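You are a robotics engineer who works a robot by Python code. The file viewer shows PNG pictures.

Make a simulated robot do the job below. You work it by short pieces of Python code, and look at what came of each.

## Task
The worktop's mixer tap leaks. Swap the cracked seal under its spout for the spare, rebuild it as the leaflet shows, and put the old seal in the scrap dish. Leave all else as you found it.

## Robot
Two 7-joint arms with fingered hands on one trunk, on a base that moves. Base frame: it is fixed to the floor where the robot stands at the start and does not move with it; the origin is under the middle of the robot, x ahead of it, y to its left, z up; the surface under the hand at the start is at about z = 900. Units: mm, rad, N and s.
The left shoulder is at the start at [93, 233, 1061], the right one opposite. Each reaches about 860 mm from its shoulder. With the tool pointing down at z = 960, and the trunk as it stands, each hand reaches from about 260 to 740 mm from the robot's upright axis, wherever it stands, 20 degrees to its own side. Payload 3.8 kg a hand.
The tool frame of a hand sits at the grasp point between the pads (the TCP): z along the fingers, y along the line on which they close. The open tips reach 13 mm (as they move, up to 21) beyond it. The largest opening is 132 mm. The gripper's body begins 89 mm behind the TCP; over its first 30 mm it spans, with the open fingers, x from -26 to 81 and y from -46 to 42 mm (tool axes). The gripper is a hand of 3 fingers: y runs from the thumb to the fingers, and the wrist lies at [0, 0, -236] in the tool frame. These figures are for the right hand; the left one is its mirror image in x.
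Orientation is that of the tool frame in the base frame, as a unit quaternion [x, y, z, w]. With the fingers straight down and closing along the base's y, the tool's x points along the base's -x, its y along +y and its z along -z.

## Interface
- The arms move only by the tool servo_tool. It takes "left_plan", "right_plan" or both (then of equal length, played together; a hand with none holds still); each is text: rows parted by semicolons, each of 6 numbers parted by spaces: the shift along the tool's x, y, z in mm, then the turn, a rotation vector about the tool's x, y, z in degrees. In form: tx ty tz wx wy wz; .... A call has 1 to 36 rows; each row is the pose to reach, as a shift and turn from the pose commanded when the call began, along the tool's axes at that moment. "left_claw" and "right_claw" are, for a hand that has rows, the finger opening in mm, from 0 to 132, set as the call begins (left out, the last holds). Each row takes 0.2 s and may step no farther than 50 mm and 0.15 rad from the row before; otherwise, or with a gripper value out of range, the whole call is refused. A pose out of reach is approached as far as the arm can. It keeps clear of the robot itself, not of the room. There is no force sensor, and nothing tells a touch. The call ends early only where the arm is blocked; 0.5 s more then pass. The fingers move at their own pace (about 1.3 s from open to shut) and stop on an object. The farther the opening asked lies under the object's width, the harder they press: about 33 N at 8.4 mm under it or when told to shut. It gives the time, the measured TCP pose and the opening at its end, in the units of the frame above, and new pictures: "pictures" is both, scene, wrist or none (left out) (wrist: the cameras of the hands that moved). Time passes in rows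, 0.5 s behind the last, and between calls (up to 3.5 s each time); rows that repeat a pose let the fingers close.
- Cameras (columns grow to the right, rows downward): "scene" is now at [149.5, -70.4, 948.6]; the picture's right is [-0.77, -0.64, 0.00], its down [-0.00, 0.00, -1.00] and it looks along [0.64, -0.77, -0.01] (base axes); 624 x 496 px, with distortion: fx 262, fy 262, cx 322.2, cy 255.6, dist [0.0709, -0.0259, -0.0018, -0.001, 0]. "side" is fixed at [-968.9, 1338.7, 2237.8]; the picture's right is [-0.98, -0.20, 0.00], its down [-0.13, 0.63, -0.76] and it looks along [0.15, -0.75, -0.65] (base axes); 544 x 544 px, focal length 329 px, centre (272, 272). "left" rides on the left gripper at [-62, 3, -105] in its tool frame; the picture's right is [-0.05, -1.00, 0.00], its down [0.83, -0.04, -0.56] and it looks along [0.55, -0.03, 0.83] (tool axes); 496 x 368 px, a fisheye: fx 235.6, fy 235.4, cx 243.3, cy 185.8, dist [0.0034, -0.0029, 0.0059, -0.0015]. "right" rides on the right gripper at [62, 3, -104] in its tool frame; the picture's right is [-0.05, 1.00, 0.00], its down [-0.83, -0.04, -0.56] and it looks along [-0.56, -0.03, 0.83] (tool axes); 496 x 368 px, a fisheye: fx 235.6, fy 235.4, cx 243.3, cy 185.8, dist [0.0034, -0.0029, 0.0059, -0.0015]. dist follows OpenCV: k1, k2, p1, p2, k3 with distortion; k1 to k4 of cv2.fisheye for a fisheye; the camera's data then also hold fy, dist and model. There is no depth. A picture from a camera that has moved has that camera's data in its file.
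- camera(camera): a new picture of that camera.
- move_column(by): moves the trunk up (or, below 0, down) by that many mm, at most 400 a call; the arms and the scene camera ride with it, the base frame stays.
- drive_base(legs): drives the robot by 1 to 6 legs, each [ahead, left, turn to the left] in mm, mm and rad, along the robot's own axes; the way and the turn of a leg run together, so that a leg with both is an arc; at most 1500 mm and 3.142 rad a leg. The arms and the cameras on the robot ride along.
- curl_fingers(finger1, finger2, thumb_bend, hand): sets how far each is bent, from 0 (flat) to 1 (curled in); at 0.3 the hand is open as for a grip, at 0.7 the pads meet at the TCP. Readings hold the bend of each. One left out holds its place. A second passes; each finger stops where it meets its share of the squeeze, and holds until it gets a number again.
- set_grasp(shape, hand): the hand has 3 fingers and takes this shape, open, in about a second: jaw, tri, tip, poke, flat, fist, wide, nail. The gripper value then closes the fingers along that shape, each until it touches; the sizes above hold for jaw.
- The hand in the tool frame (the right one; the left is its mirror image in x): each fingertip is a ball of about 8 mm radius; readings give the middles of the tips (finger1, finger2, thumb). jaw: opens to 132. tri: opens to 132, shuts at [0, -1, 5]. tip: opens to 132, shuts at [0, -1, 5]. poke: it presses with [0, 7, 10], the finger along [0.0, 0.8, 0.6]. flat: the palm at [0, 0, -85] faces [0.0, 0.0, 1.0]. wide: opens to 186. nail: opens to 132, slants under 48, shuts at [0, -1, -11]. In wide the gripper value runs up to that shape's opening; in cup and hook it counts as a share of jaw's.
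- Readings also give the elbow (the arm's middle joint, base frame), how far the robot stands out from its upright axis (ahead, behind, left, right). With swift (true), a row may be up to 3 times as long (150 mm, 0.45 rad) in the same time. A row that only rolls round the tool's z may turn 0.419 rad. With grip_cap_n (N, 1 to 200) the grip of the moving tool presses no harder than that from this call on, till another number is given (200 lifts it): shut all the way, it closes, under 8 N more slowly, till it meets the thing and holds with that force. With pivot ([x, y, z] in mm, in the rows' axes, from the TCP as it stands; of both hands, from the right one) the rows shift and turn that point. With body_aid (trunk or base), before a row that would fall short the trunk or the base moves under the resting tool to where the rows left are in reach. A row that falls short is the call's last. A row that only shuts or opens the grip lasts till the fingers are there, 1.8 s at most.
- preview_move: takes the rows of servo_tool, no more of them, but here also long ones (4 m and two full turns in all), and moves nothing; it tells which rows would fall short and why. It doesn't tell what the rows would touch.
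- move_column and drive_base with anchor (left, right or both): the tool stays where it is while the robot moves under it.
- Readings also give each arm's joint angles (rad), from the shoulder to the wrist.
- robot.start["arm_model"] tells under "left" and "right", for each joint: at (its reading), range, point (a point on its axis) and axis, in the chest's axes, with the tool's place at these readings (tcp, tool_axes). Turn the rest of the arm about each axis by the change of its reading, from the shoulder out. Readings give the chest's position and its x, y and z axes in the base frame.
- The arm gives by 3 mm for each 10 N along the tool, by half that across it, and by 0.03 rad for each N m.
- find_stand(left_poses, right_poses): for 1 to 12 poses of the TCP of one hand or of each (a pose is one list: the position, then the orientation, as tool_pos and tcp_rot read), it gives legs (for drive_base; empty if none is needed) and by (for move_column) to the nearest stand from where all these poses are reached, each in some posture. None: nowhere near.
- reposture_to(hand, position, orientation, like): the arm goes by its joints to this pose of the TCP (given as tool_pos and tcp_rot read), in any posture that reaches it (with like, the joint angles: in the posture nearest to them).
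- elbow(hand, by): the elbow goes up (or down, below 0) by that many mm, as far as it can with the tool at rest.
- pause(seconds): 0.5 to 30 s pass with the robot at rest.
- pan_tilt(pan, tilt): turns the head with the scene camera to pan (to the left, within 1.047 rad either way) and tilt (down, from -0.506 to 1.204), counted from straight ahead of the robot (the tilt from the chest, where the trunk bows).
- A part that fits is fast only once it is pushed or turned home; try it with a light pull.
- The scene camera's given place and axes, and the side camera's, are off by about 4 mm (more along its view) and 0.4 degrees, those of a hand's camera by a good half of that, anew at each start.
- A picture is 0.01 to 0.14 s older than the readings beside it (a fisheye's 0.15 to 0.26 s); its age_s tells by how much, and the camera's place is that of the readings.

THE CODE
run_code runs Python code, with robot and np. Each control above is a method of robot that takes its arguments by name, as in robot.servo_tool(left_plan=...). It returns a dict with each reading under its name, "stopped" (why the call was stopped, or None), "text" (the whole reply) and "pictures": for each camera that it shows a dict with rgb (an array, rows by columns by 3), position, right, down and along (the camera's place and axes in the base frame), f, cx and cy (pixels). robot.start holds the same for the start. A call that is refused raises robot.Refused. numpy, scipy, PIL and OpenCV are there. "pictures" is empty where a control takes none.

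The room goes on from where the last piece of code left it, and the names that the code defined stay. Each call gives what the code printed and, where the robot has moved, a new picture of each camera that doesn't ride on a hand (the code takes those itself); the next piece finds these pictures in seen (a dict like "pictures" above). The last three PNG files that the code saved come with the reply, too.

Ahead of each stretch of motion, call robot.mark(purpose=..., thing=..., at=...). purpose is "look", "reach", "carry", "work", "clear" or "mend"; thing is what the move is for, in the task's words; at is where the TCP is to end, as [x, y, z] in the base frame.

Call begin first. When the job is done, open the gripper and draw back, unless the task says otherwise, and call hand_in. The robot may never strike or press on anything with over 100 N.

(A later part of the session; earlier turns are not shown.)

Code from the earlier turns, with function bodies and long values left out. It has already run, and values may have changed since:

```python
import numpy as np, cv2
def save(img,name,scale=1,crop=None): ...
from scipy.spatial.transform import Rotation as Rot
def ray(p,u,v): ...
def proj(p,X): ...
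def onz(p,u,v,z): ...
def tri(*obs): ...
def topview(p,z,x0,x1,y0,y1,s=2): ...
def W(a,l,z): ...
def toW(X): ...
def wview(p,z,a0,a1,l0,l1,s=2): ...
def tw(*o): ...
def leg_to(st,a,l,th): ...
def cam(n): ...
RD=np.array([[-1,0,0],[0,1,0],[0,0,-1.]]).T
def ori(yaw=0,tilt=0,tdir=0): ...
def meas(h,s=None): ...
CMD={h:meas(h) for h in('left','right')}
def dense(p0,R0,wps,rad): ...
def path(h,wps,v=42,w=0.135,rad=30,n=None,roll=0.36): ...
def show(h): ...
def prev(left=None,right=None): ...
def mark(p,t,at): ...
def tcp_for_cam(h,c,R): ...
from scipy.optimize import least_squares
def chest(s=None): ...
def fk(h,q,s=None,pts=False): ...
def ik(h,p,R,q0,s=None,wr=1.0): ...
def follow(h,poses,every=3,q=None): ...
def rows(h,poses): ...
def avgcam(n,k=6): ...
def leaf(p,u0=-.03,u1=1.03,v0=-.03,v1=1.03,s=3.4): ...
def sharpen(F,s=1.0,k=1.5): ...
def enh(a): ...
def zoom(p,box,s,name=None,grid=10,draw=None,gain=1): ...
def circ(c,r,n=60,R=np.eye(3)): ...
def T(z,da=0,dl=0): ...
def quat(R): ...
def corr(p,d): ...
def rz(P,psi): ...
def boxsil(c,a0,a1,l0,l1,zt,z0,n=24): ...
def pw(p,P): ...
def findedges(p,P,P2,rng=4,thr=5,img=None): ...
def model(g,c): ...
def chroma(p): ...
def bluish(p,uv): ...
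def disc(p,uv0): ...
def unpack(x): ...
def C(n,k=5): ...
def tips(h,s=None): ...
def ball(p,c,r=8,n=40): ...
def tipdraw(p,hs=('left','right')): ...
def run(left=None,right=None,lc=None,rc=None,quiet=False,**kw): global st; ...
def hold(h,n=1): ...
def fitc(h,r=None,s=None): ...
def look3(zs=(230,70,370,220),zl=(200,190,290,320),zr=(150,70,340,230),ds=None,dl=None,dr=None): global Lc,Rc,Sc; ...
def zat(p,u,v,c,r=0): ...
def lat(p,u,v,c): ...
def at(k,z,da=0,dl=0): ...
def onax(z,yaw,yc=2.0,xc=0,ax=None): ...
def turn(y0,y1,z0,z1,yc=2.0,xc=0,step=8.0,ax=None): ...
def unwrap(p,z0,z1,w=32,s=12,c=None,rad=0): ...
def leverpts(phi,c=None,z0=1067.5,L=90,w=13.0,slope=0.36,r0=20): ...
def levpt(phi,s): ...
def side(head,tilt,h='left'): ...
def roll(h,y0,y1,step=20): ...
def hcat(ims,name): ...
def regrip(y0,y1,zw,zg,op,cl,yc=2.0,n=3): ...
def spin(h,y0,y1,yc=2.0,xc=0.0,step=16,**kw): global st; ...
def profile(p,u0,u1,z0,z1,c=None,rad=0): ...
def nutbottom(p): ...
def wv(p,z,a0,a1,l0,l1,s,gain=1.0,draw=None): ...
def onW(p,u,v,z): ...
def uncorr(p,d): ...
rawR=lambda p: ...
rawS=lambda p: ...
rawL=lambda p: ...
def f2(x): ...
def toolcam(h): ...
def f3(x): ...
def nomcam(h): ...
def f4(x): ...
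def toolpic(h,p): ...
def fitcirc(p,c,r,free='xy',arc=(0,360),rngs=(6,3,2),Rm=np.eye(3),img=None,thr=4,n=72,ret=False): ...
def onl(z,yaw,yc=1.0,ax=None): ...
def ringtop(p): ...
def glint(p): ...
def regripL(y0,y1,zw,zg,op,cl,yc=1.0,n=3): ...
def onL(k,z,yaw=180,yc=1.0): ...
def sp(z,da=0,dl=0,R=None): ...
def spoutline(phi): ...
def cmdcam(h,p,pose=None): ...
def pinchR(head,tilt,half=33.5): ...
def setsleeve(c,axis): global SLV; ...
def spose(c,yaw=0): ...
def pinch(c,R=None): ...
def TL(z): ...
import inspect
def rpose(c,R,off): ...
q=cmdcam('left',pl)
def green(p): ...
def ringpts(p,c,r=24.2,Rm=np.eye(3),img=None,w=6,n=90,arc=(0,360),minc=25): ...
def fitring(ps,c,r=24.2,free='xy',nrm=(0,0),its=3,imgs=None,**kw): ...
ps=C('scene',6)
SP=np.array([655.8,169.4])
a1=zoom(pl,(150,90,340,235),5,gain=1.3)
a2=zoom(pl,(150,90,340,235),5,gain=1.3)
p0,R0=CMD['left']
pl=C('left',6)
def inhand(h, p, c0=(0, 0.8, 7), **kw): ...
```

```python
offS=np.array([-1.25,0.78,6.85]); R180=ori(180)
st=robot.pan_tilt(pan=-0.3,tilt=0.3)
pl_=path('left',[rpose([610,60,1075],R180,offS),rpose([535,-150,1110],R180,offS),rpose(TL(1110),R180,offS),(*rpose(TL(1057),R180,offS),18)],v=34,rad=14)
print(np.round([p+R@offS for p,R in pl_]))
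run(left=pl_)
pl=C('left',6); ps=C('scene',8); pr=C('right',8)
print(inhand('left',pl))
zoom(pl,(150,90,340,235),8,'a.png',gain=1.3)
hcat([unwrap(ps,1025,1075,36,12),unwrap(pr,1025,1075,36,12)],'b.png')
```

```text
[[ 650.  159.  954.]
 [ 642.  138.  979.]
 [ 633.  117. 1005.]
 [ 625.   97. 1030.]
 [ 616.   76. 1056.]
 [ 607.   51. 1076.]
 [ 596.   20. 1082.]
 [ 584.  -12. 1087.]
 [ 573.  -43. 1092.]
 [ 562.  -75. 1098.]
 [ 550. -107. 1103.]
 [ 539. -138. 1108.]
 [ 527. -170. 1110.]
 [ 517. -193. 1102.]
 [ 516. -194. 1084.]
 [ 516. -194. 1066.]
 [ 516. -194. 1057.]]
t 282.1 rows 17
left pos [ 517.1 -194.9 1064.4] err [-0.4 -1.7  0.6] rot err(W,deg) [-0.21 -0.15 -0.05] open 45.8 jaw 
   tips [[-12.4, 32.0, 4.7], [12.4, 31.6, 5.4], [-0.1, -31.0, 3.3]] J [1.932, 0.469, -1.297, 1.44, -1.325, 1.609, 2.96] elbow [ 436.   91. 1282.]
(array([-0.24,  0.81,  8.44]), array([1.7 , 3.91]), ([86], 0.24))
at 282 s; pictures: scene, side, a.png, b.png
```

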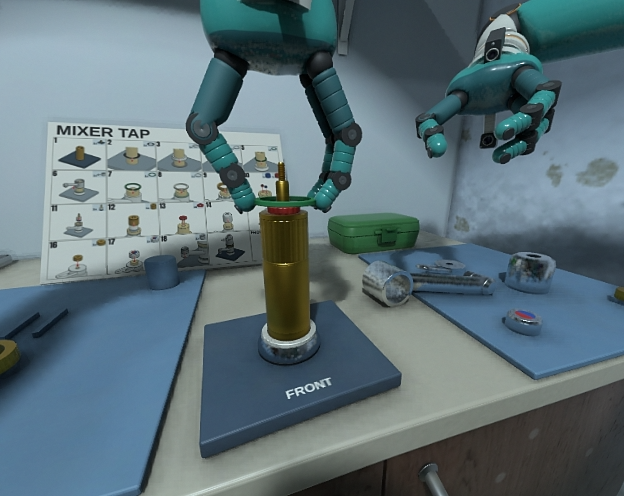

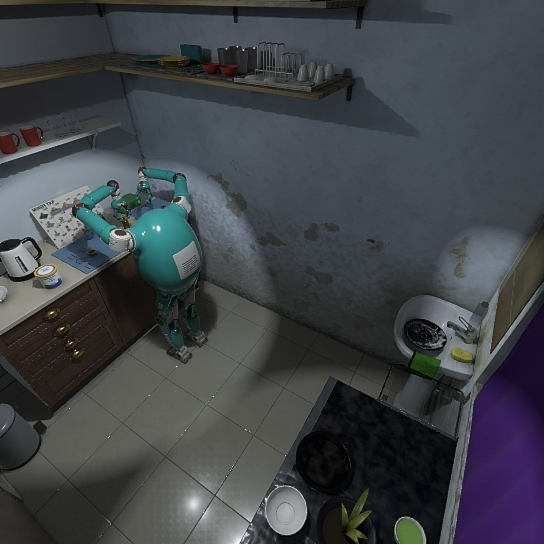

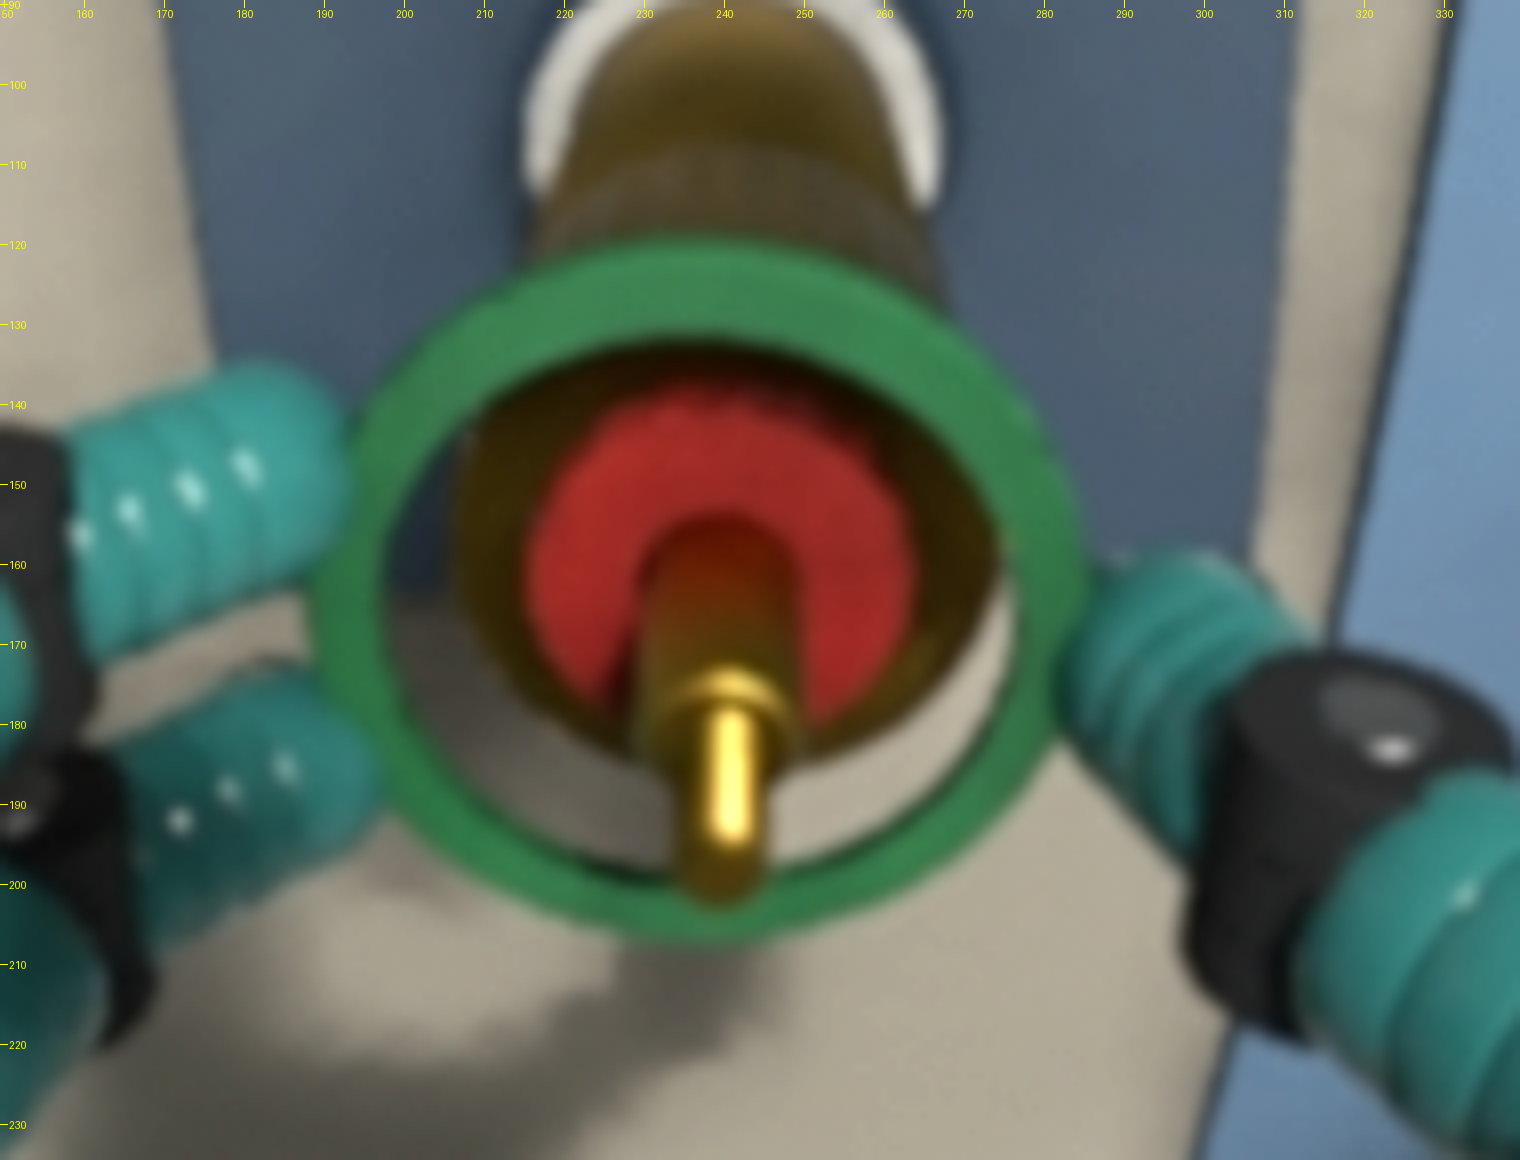

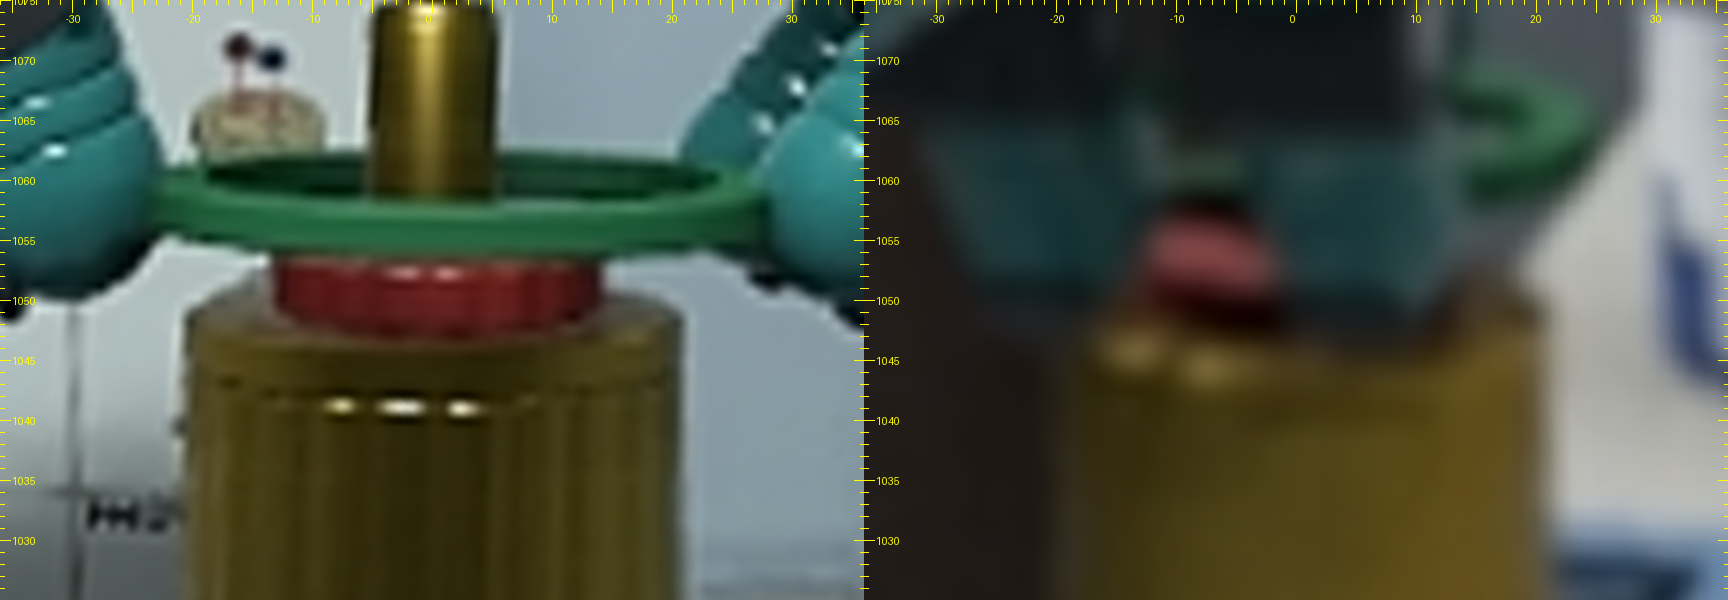

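```python
def redimg(p):
    a=p['rgb'].astype(np.float32); return np.clip((a[...,0]-a[...,1])*2+40,0,255)
def yelimg(p):
    a=p['rgb'].astype(np.float32); return np.clip((a[...,0]-a[...,2])*4+100,0,255)
q=cmdcam('left',pl)
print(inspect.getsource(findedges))
print('limiter',fitcirc(q,TL(1054),13.7,'xyr',img=redimg(q)), fitcirc(q,TL(1054),13.7,'xy',img=redimg(q)))
print('nut top',fitcirc(q,TL(1049),20.75,'xy',arc=(-100,100)))
print('ring',fitring(q,TL(1057),free='xy'))
print('scene ring',fitring(ps,T(1058),free='xyz',w=4),'post',fitcirc(ps,T(1049),20.75,'xy',arc=(-100,100)))
zoom(q,(180,110,300,215),12,'a.png',gain=1.5,draw=[(circ(TL(1054),13.7),'cyan'),(circ(TL(1049),20.75),'yellow'),(circ(TL(1057),24.2),'white'),(circ(TL(1089),2.6),'cyan'),(circ(TL(932.6),26.5),'red')])
```

```text
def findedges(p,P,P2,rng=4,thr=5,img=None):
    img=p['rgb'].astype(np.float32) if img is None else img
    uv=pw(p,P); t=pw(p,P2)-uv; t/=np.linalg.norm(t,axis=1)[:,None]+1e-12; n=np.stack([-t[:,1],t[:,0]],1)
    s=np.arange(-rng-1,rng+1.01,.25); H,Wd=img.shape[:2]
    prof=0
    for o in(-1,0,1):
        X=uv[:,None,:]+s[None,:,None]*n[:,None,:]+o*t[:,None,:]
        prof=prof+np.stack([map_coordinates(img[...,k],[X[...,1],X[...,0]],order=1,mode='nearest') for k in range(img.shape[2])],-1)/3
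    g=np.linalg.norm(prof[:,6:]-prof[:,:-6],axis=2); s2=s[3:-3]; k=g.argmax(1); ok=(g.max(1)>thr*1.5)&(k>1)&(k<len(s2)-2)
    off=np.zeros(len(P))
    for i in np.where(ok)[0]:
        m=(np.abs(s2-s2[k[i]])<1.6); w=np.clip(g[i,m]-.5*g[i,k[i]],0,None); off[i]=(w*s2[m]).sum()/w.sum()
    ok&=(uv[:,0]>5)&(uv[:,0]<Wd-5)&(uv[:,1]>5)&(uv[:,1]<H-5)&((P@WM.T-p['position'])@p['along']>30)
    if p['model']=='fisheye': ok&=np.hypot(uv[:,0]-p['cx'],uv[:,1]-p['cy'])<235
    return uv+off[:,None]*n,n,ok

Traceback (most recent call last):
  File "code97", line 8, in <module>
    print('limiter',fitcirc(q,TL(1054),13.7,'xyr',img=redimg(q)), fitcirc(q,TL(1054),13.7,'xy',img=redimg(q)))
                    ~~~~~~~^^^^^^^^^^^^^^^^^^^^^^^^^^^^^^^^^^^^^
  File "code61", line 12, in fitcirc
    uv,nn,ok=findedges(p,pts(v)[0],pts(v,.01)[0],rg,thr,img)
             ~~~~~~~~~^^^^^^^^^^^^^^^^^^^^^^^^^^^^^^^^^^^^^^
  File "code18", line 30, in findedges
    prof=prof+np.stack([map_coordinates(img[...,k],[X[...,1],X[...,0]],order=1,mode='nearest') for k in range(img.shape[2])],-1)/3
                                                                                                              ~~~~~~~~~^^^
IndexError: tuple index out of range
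at 282 s; pictures: none, as the robot has not moved
```

```python
print('limiter',fitcirc(q,TL(1054),13.7,'xyr',img=redimg(q)[...,None]), fitcirc(q,TL(1054),13.7,'xy',img=redimg(q)[...,None]))
print('nut top',fitcirc(q,TL(1049),20.75,'xy',arc=(-100,100)))
print('ring',fitring(q,TL(1057),free='xy'))
print('scene ring',fitring(ps,T(1058),free='xyz',w=4),'post',fitcirc(ps,T(1049),20.75,'xy',arc=(-100,100)))
zoom(q,(180,70,300,215),10,'a.png',gain=1.5,draw=[(circ(TL(1054),13.7),'cyan'),(circ(TL(1049),20.75),'yellow'),(circ(TL(1057),24.2),'white'),(circ(TL(1089),2.6),'cyan'),(circ(TL(932.6),26.5),'red')])
```

```text
limiter (array([ 514.47, -192.51, 1054.  ]), np.float64(13.35), 59, 0.15) (array([ 514.33, -192.77, 1054.  ]), 13.7, 62, 0.61)
nut top (array([ 513.14, -191.71, 1049.  ]), 20.75, 55, 0.54)
ring ({'x': 516.59, 'y': -193.98, 'z': 1057.0, 'r': 24.2, 'p': 0.0, 'q': 0.0}, [86], 0.53)
Traceback (most recent call last):
  File "code98", line 5, in <module>
    print('scene ring',fitring(ps,T(1058),free='xyz',w=4),'post',fitcirc(ps,T(1049),20.75,'xy',arc=(-100,100)))
                       ~~~~~~~^^^^^^^^^^^^^^^^^^^^^^^^^^^
  File "code93", line 29, in fitring
    s=least_squares(f,[x[k] for k in free],loss='cauchy',f_scale=.4,diff_step=None,x_scale=1.0); x.update(zip(free,s.x))
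  File "code93", line 26, in f
    d=e[:,None,1:]-cur[None]; j=(d**2).sum(-1).argmin(1); dd=d[np.arange(len(e)),j]
      ~^^^^^^^^^^^
IndexError: too many indices for array: array is 1-dimensional, but 2 were indexed
at 282 s; pictures: none, as the robot has not moved
```

```python
print('limiter',fitcirc(q,TL(1052.7),13.7,'xy',arc=(-110,110),img=redimg(q)[...,None]),fitcirc(q,TL(1052.7),13.7,'xyr',arc=(-110,110),img=redimg(q)[...,None]))
print('nut top',fitcirc(q,TL(1047.4),20.65,'xy',arc=(-100,100)),fitcirc(q,TL(1047.4),20.65,'xyr',arc=(-100,100)))
print(toW(pr['position']),toW(ps['position']))
D=[(circ(TL(1052.7),13.7),'cyan'),(circ(TL(1047.4),20.65),'yellow'),(circ(TL(1057),24.2),'white'),(circ(TL(1087.7),2.6),'cyan'),(circ(TL(1052.7),5),'cyan'),(circ(TL(1073.7),5),'cyan'),(circ(TL(931.3),26.5),'red')]
zoom(q,(180,70,300,215),10,'a.png',gain=1.5,draw=D)
D=[(circ(T(1054),13.7),'cyan'),(circ(T(1048.7),20.65),'yellow'),(circ(T(1058.3),26.5),'white'),(circ(T(1089),2.6),'cyan'),(circ(T(1075),5),'cyan'),(circ(T(1020),20.65),'yellow')]
u,v=pw(pr,T(1055)); zoom(pr,(int(u)-35,int(v)-35,int(u)+35,int(v)+35),20,'b.png',gain=2,draw=D)
u,v=pw(ps,T(1055)); zoom(ps,(int(u)-45,int(v)-30,int(u)+45,int(v)+25),20,'c.png',gain=1.3,draw=D)
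```

```text
limiter (array([ 514.96, -192.51, 1052.7 ]), 13.7, 56, 0.26) (array([ 515.4 , -192.49, 1052.7 ]), np.float64(13.42), 55, 0.06)
nut top (array([ 514.42, -191.74, 1047.4 ]), 20.65, 60, 0.47) (array([ 515.6 , -192.03, 1047.4 ]), np.float64(19.8), 67, 0.11)
[ 586.119 -474.008 1119.023] [ 288.671 -159.902 1081.531]
at 282 s; pictures: a.png, b.png, c.png
```

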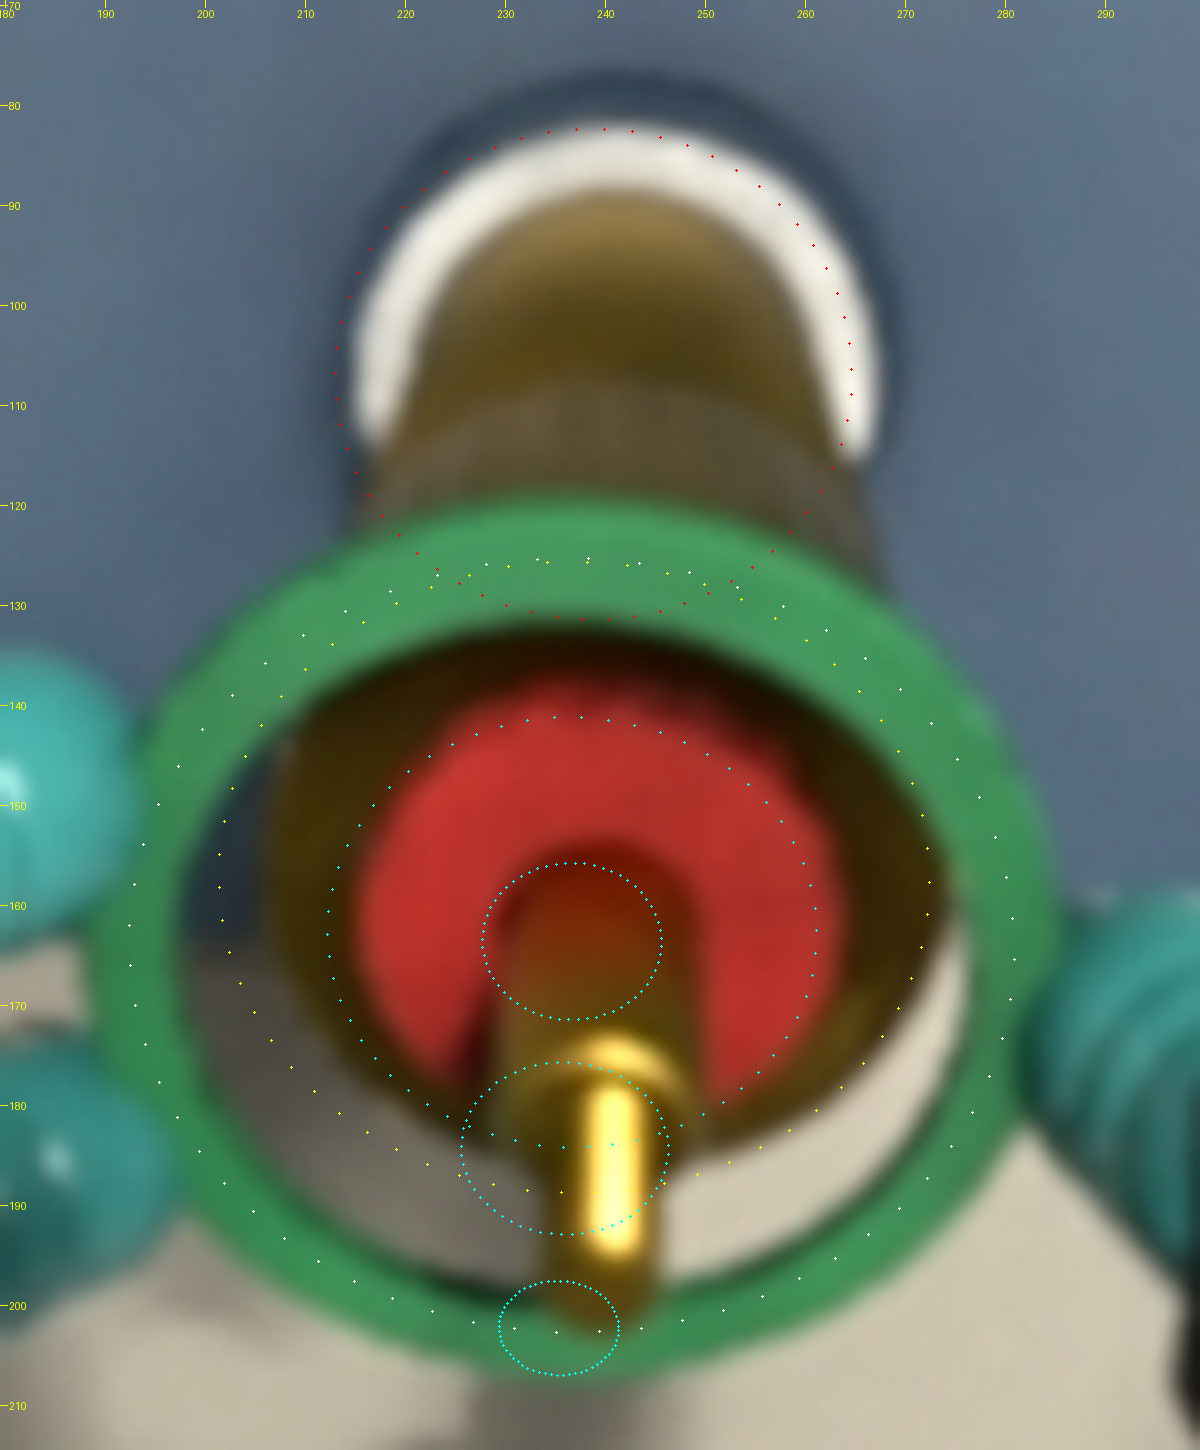

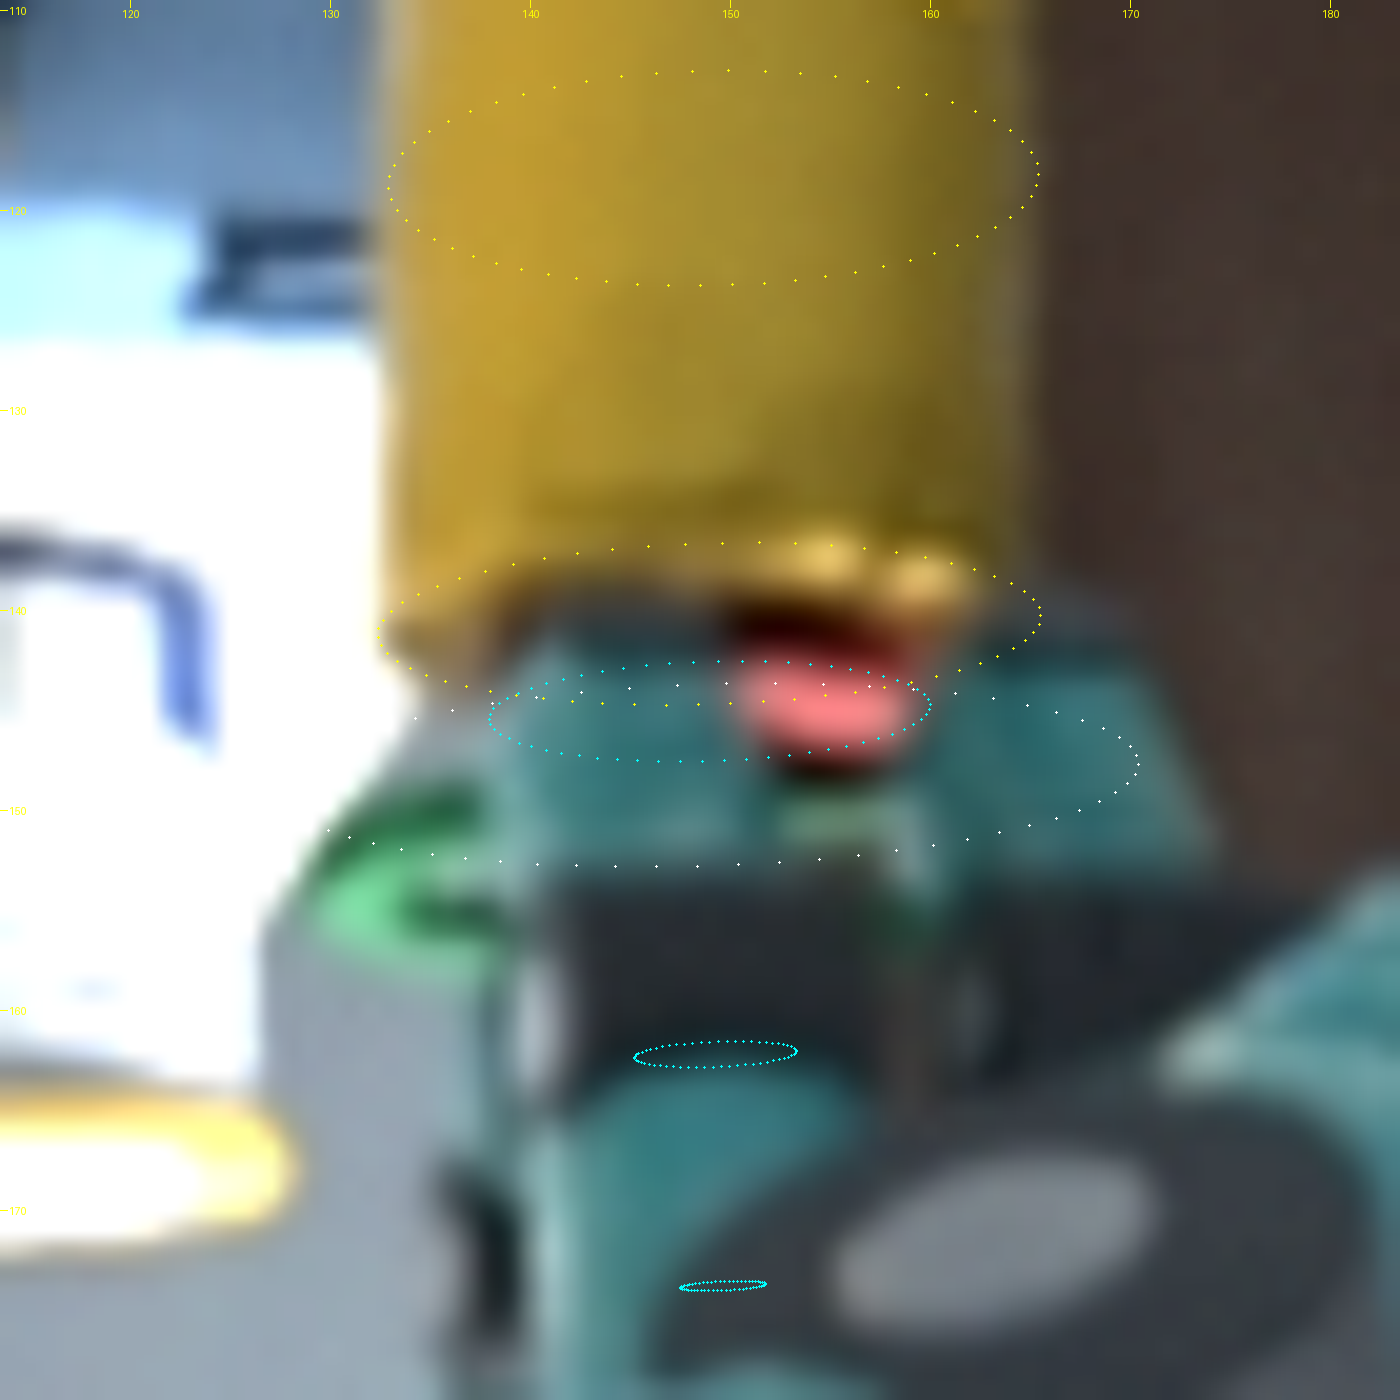

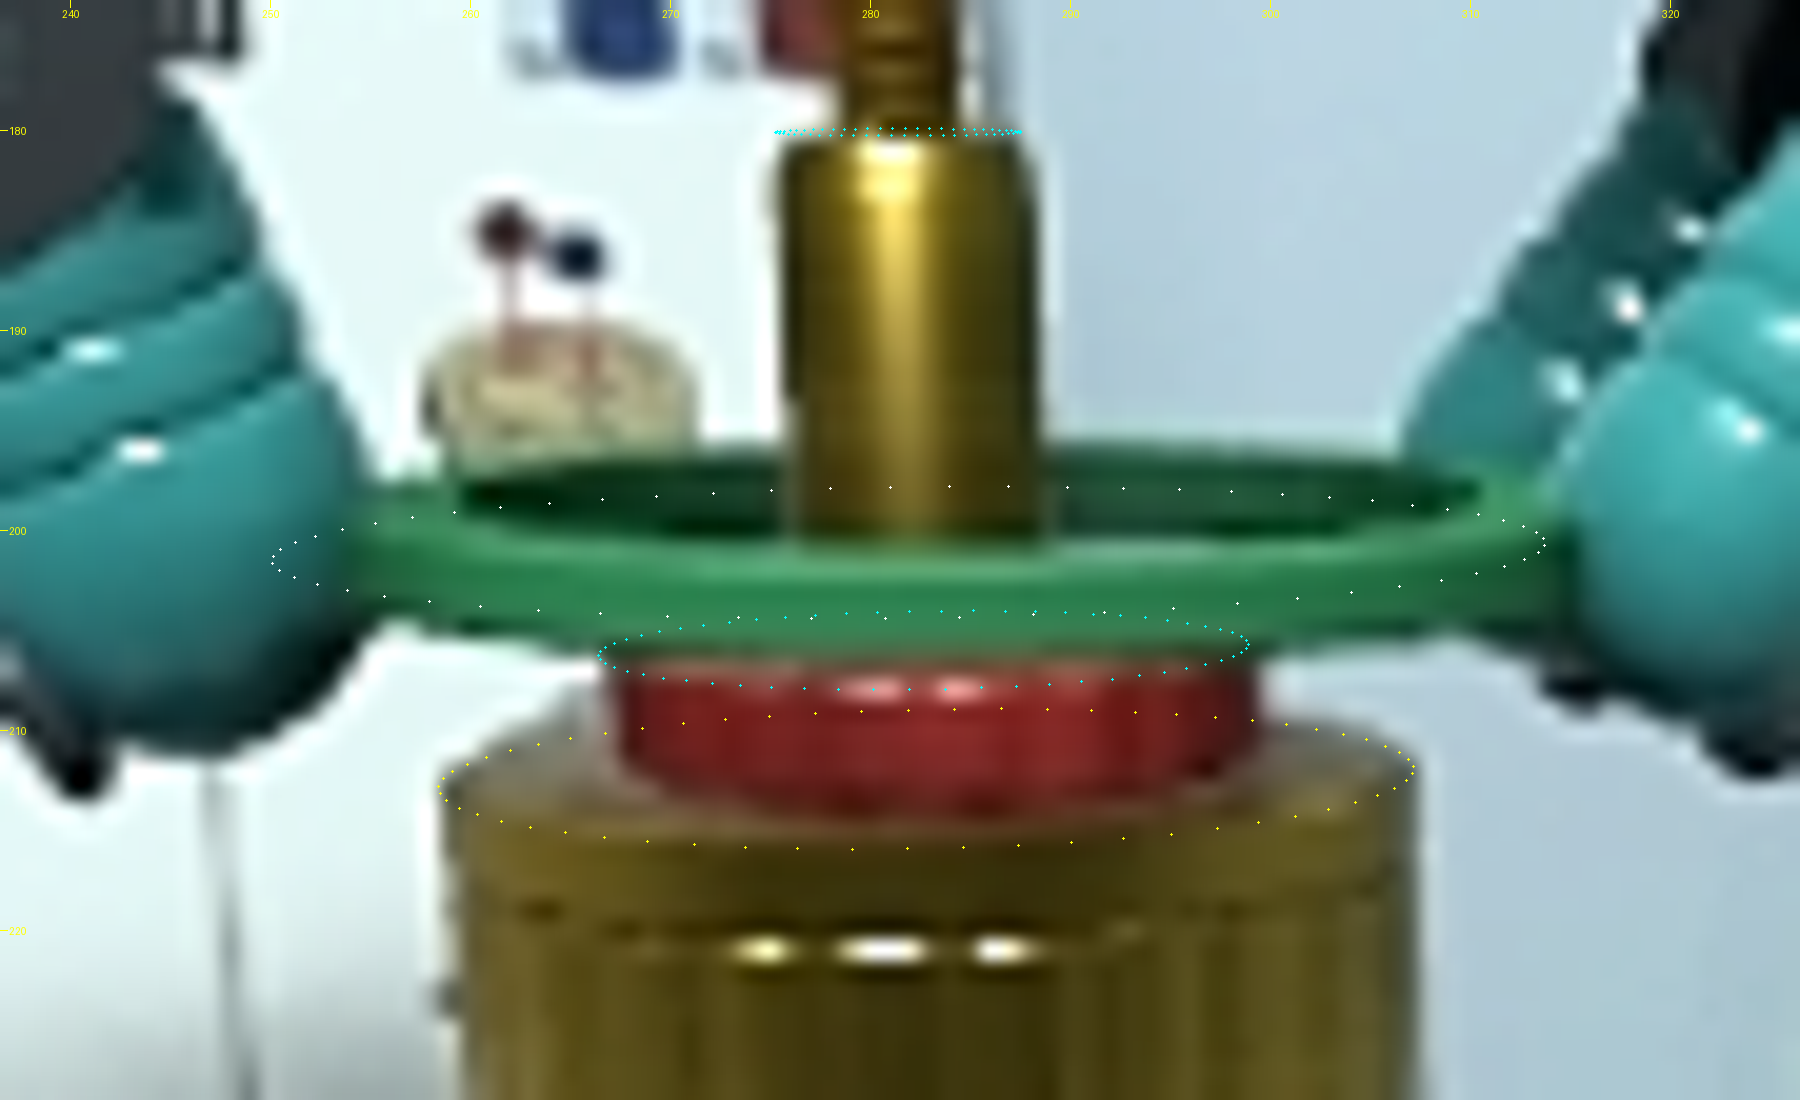

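```python
r=robot.camera(camera='right'); print({k:v for k,v in r['pictures']['right'].items() if k!='rgb'}); print(r['text'][:300])
pl2=C('left',6); pr2=C('right',8)
print(np.abs(pl2['rgb'].astype(float)-pl['rgb']).mean(),np.abs(pr2['rgb'].astype(float)-pr['rgb']).mean())
u,v=pw(pr,T(1055)); box=(int(u)-35,int(v)-35,int(u)+35,int(v)+35)
hcat([zoom(pr,box,12,gain=2,draw=D),zoom(pr2,box,12,gain=2,draw=D)],'b.png')
```

```text
{'position': array([ 385.4, -648.5, 1116.8]), 'right': array([-0.958, -0.277,  0.07 ]), 'down': array([0.058, 0.052, 0.997]), 'along': array([-0.28 ,  0.959, -0.034]), 'f': 235.6, 'cx': 243.3, 'cy': 185.8, 'fy': 235.4, 'dist': array([ 0.003, -0.003,  0.006, -0.002]), 'model': 'fisheye', 'age_s': 0.231}
taken
2.1255332515194016 1.3111595663861617
at 282 s; pictures: b.png
```

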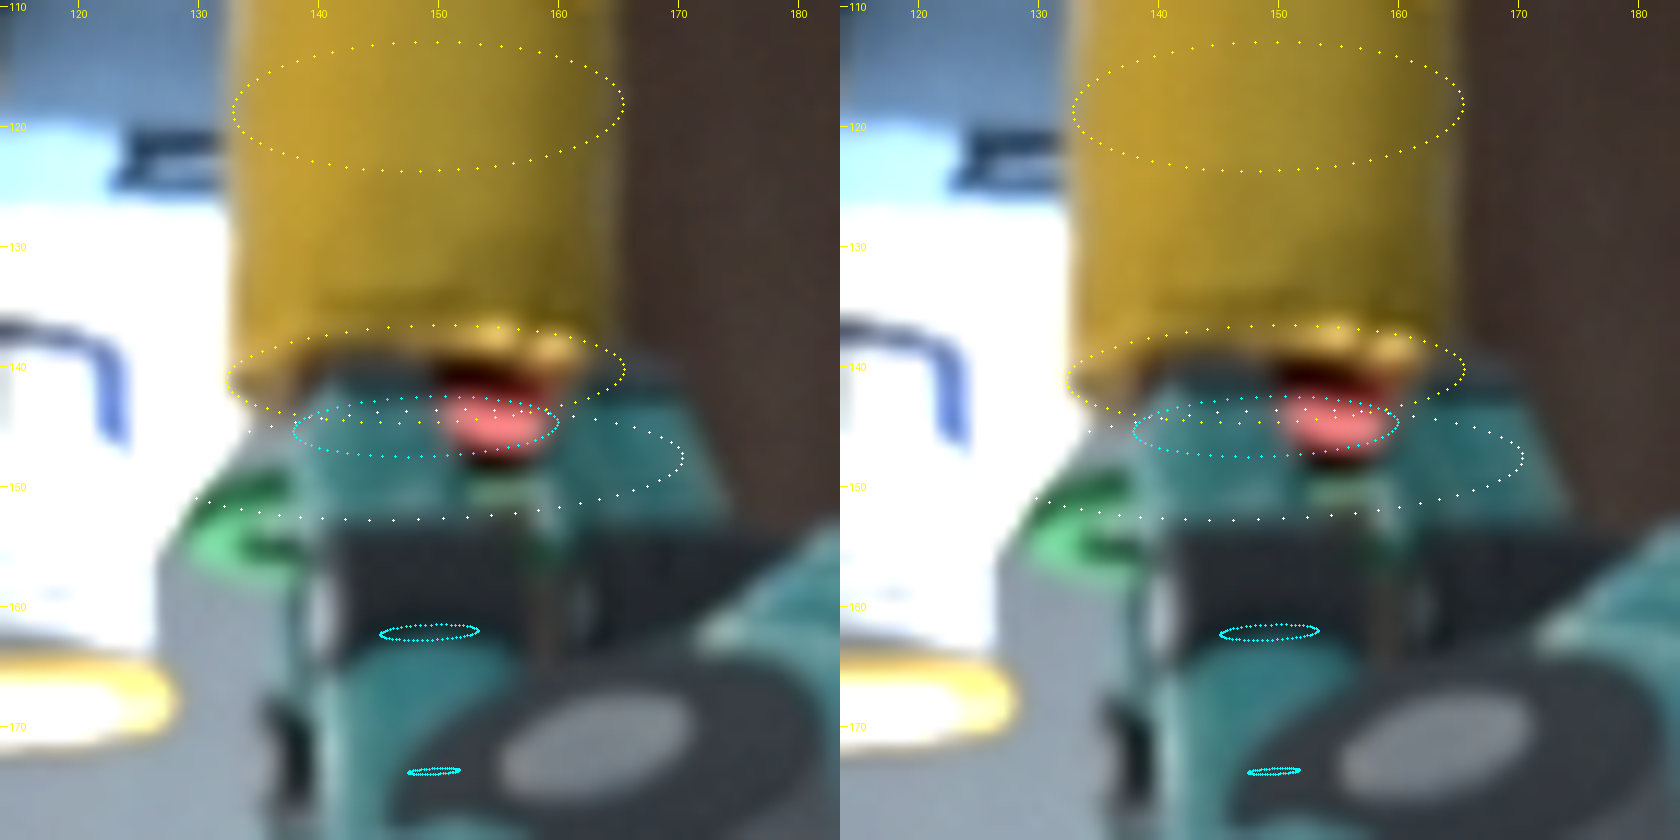

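```python
st=robot.pause(seconds=0.5); show('left')
pl2=C('left',6); pr2=C('right',8); ps2=C('scene',6)
hcat([zoom(pr,box,12,gain=2,draw=D),zoom(pr2,box,12,gain=2,draw=D)],'b.png')
q=cmdcam('left',pl2)
print('limiter',fitcirc(q,TL(1052.7),13.7,'xyr',arc=(-110,110),img=redimg(q)[...,None]))
print('nut top',fitcirc(q,TL(1047.4),20,'xyr',arc=(-100,100)))
hcat([unwrap(ps,1025,1075,36,12),unwrap(ps2,1025,1075,36,12)],'a.png')
```

```text
left pos [ 517.2 -194.7 1064.5] err [-0.2 -1.4  0.7] rot err(W,deg) [-0.21 -0.15 -0.05] open 45.8 jaw 
   tips [[-12.4, 32.0, 4.7], [12.4, 31.6, 5.4], [-0.1, -31.0, 3.3]] J [1.93, 0.471, -1.295, 1.44, -1.325, 1.609, 2.958] elbow [ 435.   96. 1282.]
limiter (array([ 517.59, -192.69, 1052.7 ]), np.float64(13.86), 54, 0.11)
nut top (array([ 517.56, -192.23, 1047.4 ]), np.float64(20.47), 65, 0.14)
at 283 s; pictures: scene, side, b.png, a.png
```

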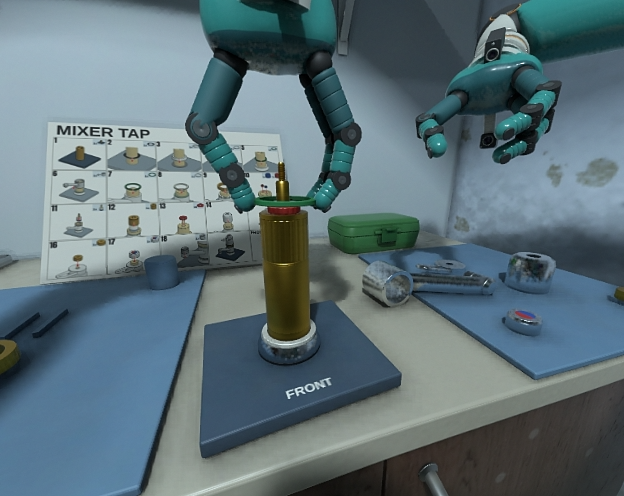

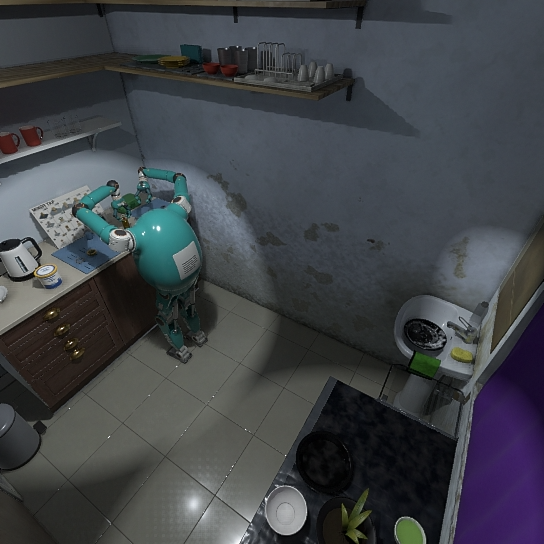

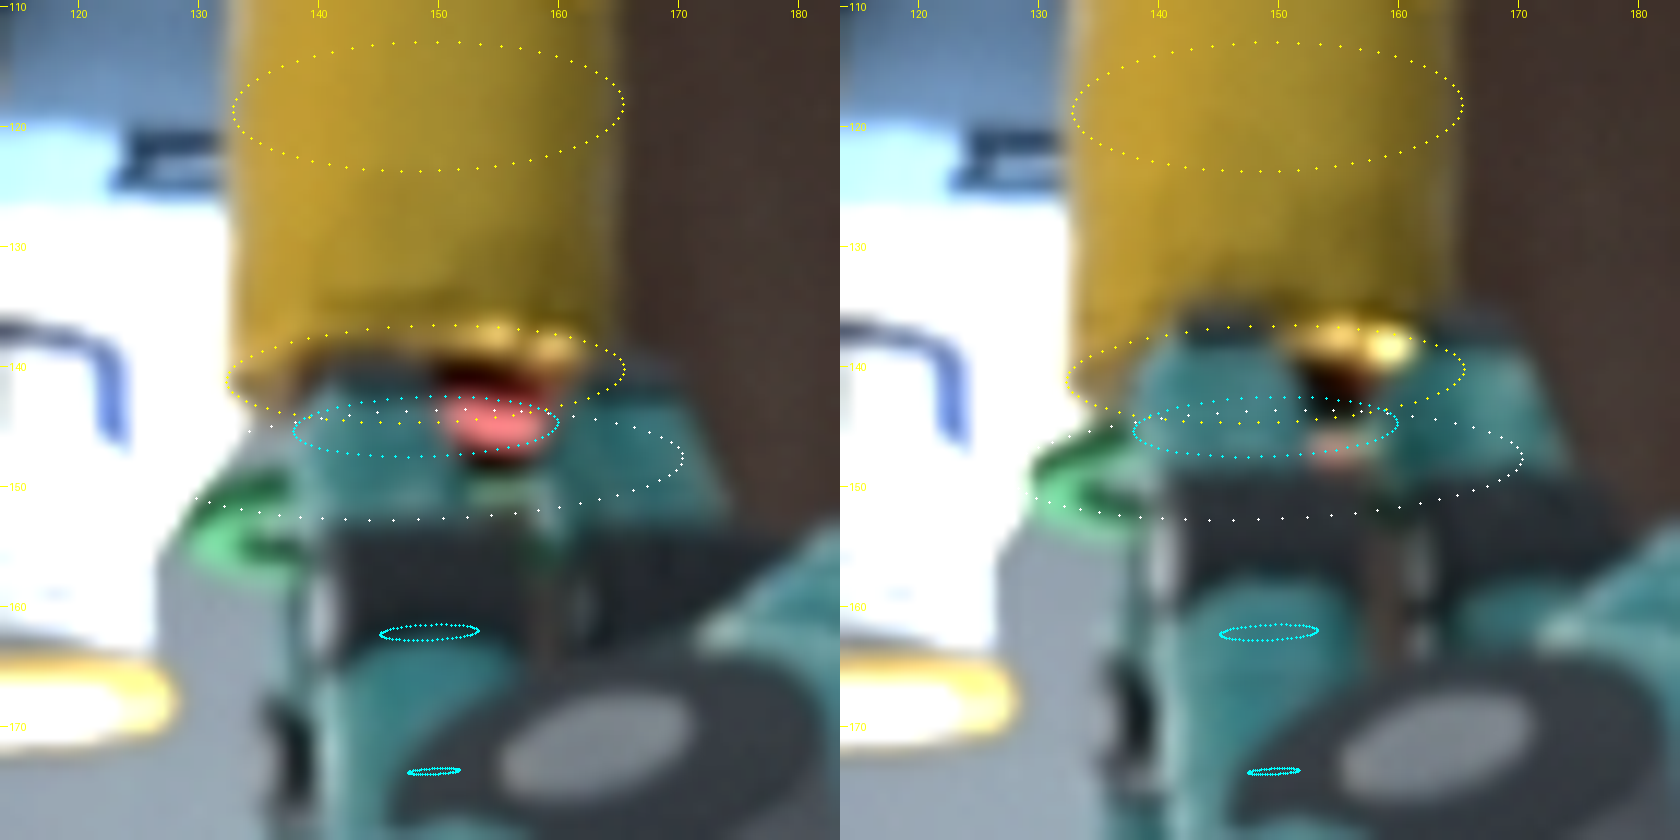

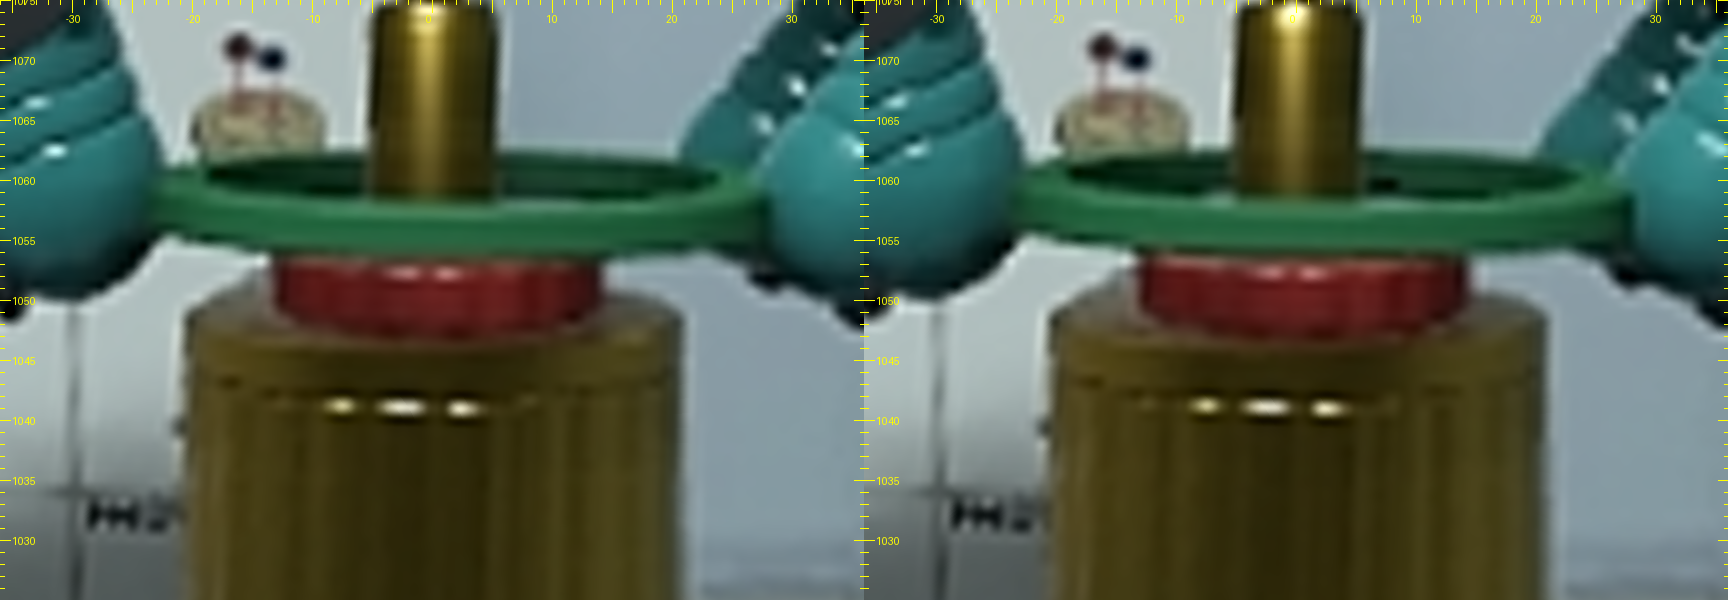

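```python
AXS=np.array([517.5,-192.3])
def TS(z): return np.array([AXS[0],AXS[1],z])
run(left=[rpose(TS(z),R180,offS) for z in (1055.5,1053,1050,1047,1044,1041,1040)])
pl=C('left',6); ps=C('scene',6)
zoom(pl,(150,90,340,235),8,'a.png',gain=1.3)
unwrap(ps,1025,1075,36,12).save('b.png')
```

```text
t 284.1 rows 7
left pos [ 518.6 -191.6 1047.2] err [-0.1 -0.1  0.4] rot err(W,deg) [-0.21 -0.15 -0.05] open 45.8 jaw 
   tips [[-12.4, 32.0, 4.7], [12.4, 31.6, 5.4], [-0.1, -31.0, 3.3]] J [1.904, 0.471, -1.312, 1.457, -1.347, 1.583, 2.964] elbow [ 435.   98. 1271.]
at 284 s; pictures: scene, side, a.png, b.png
```

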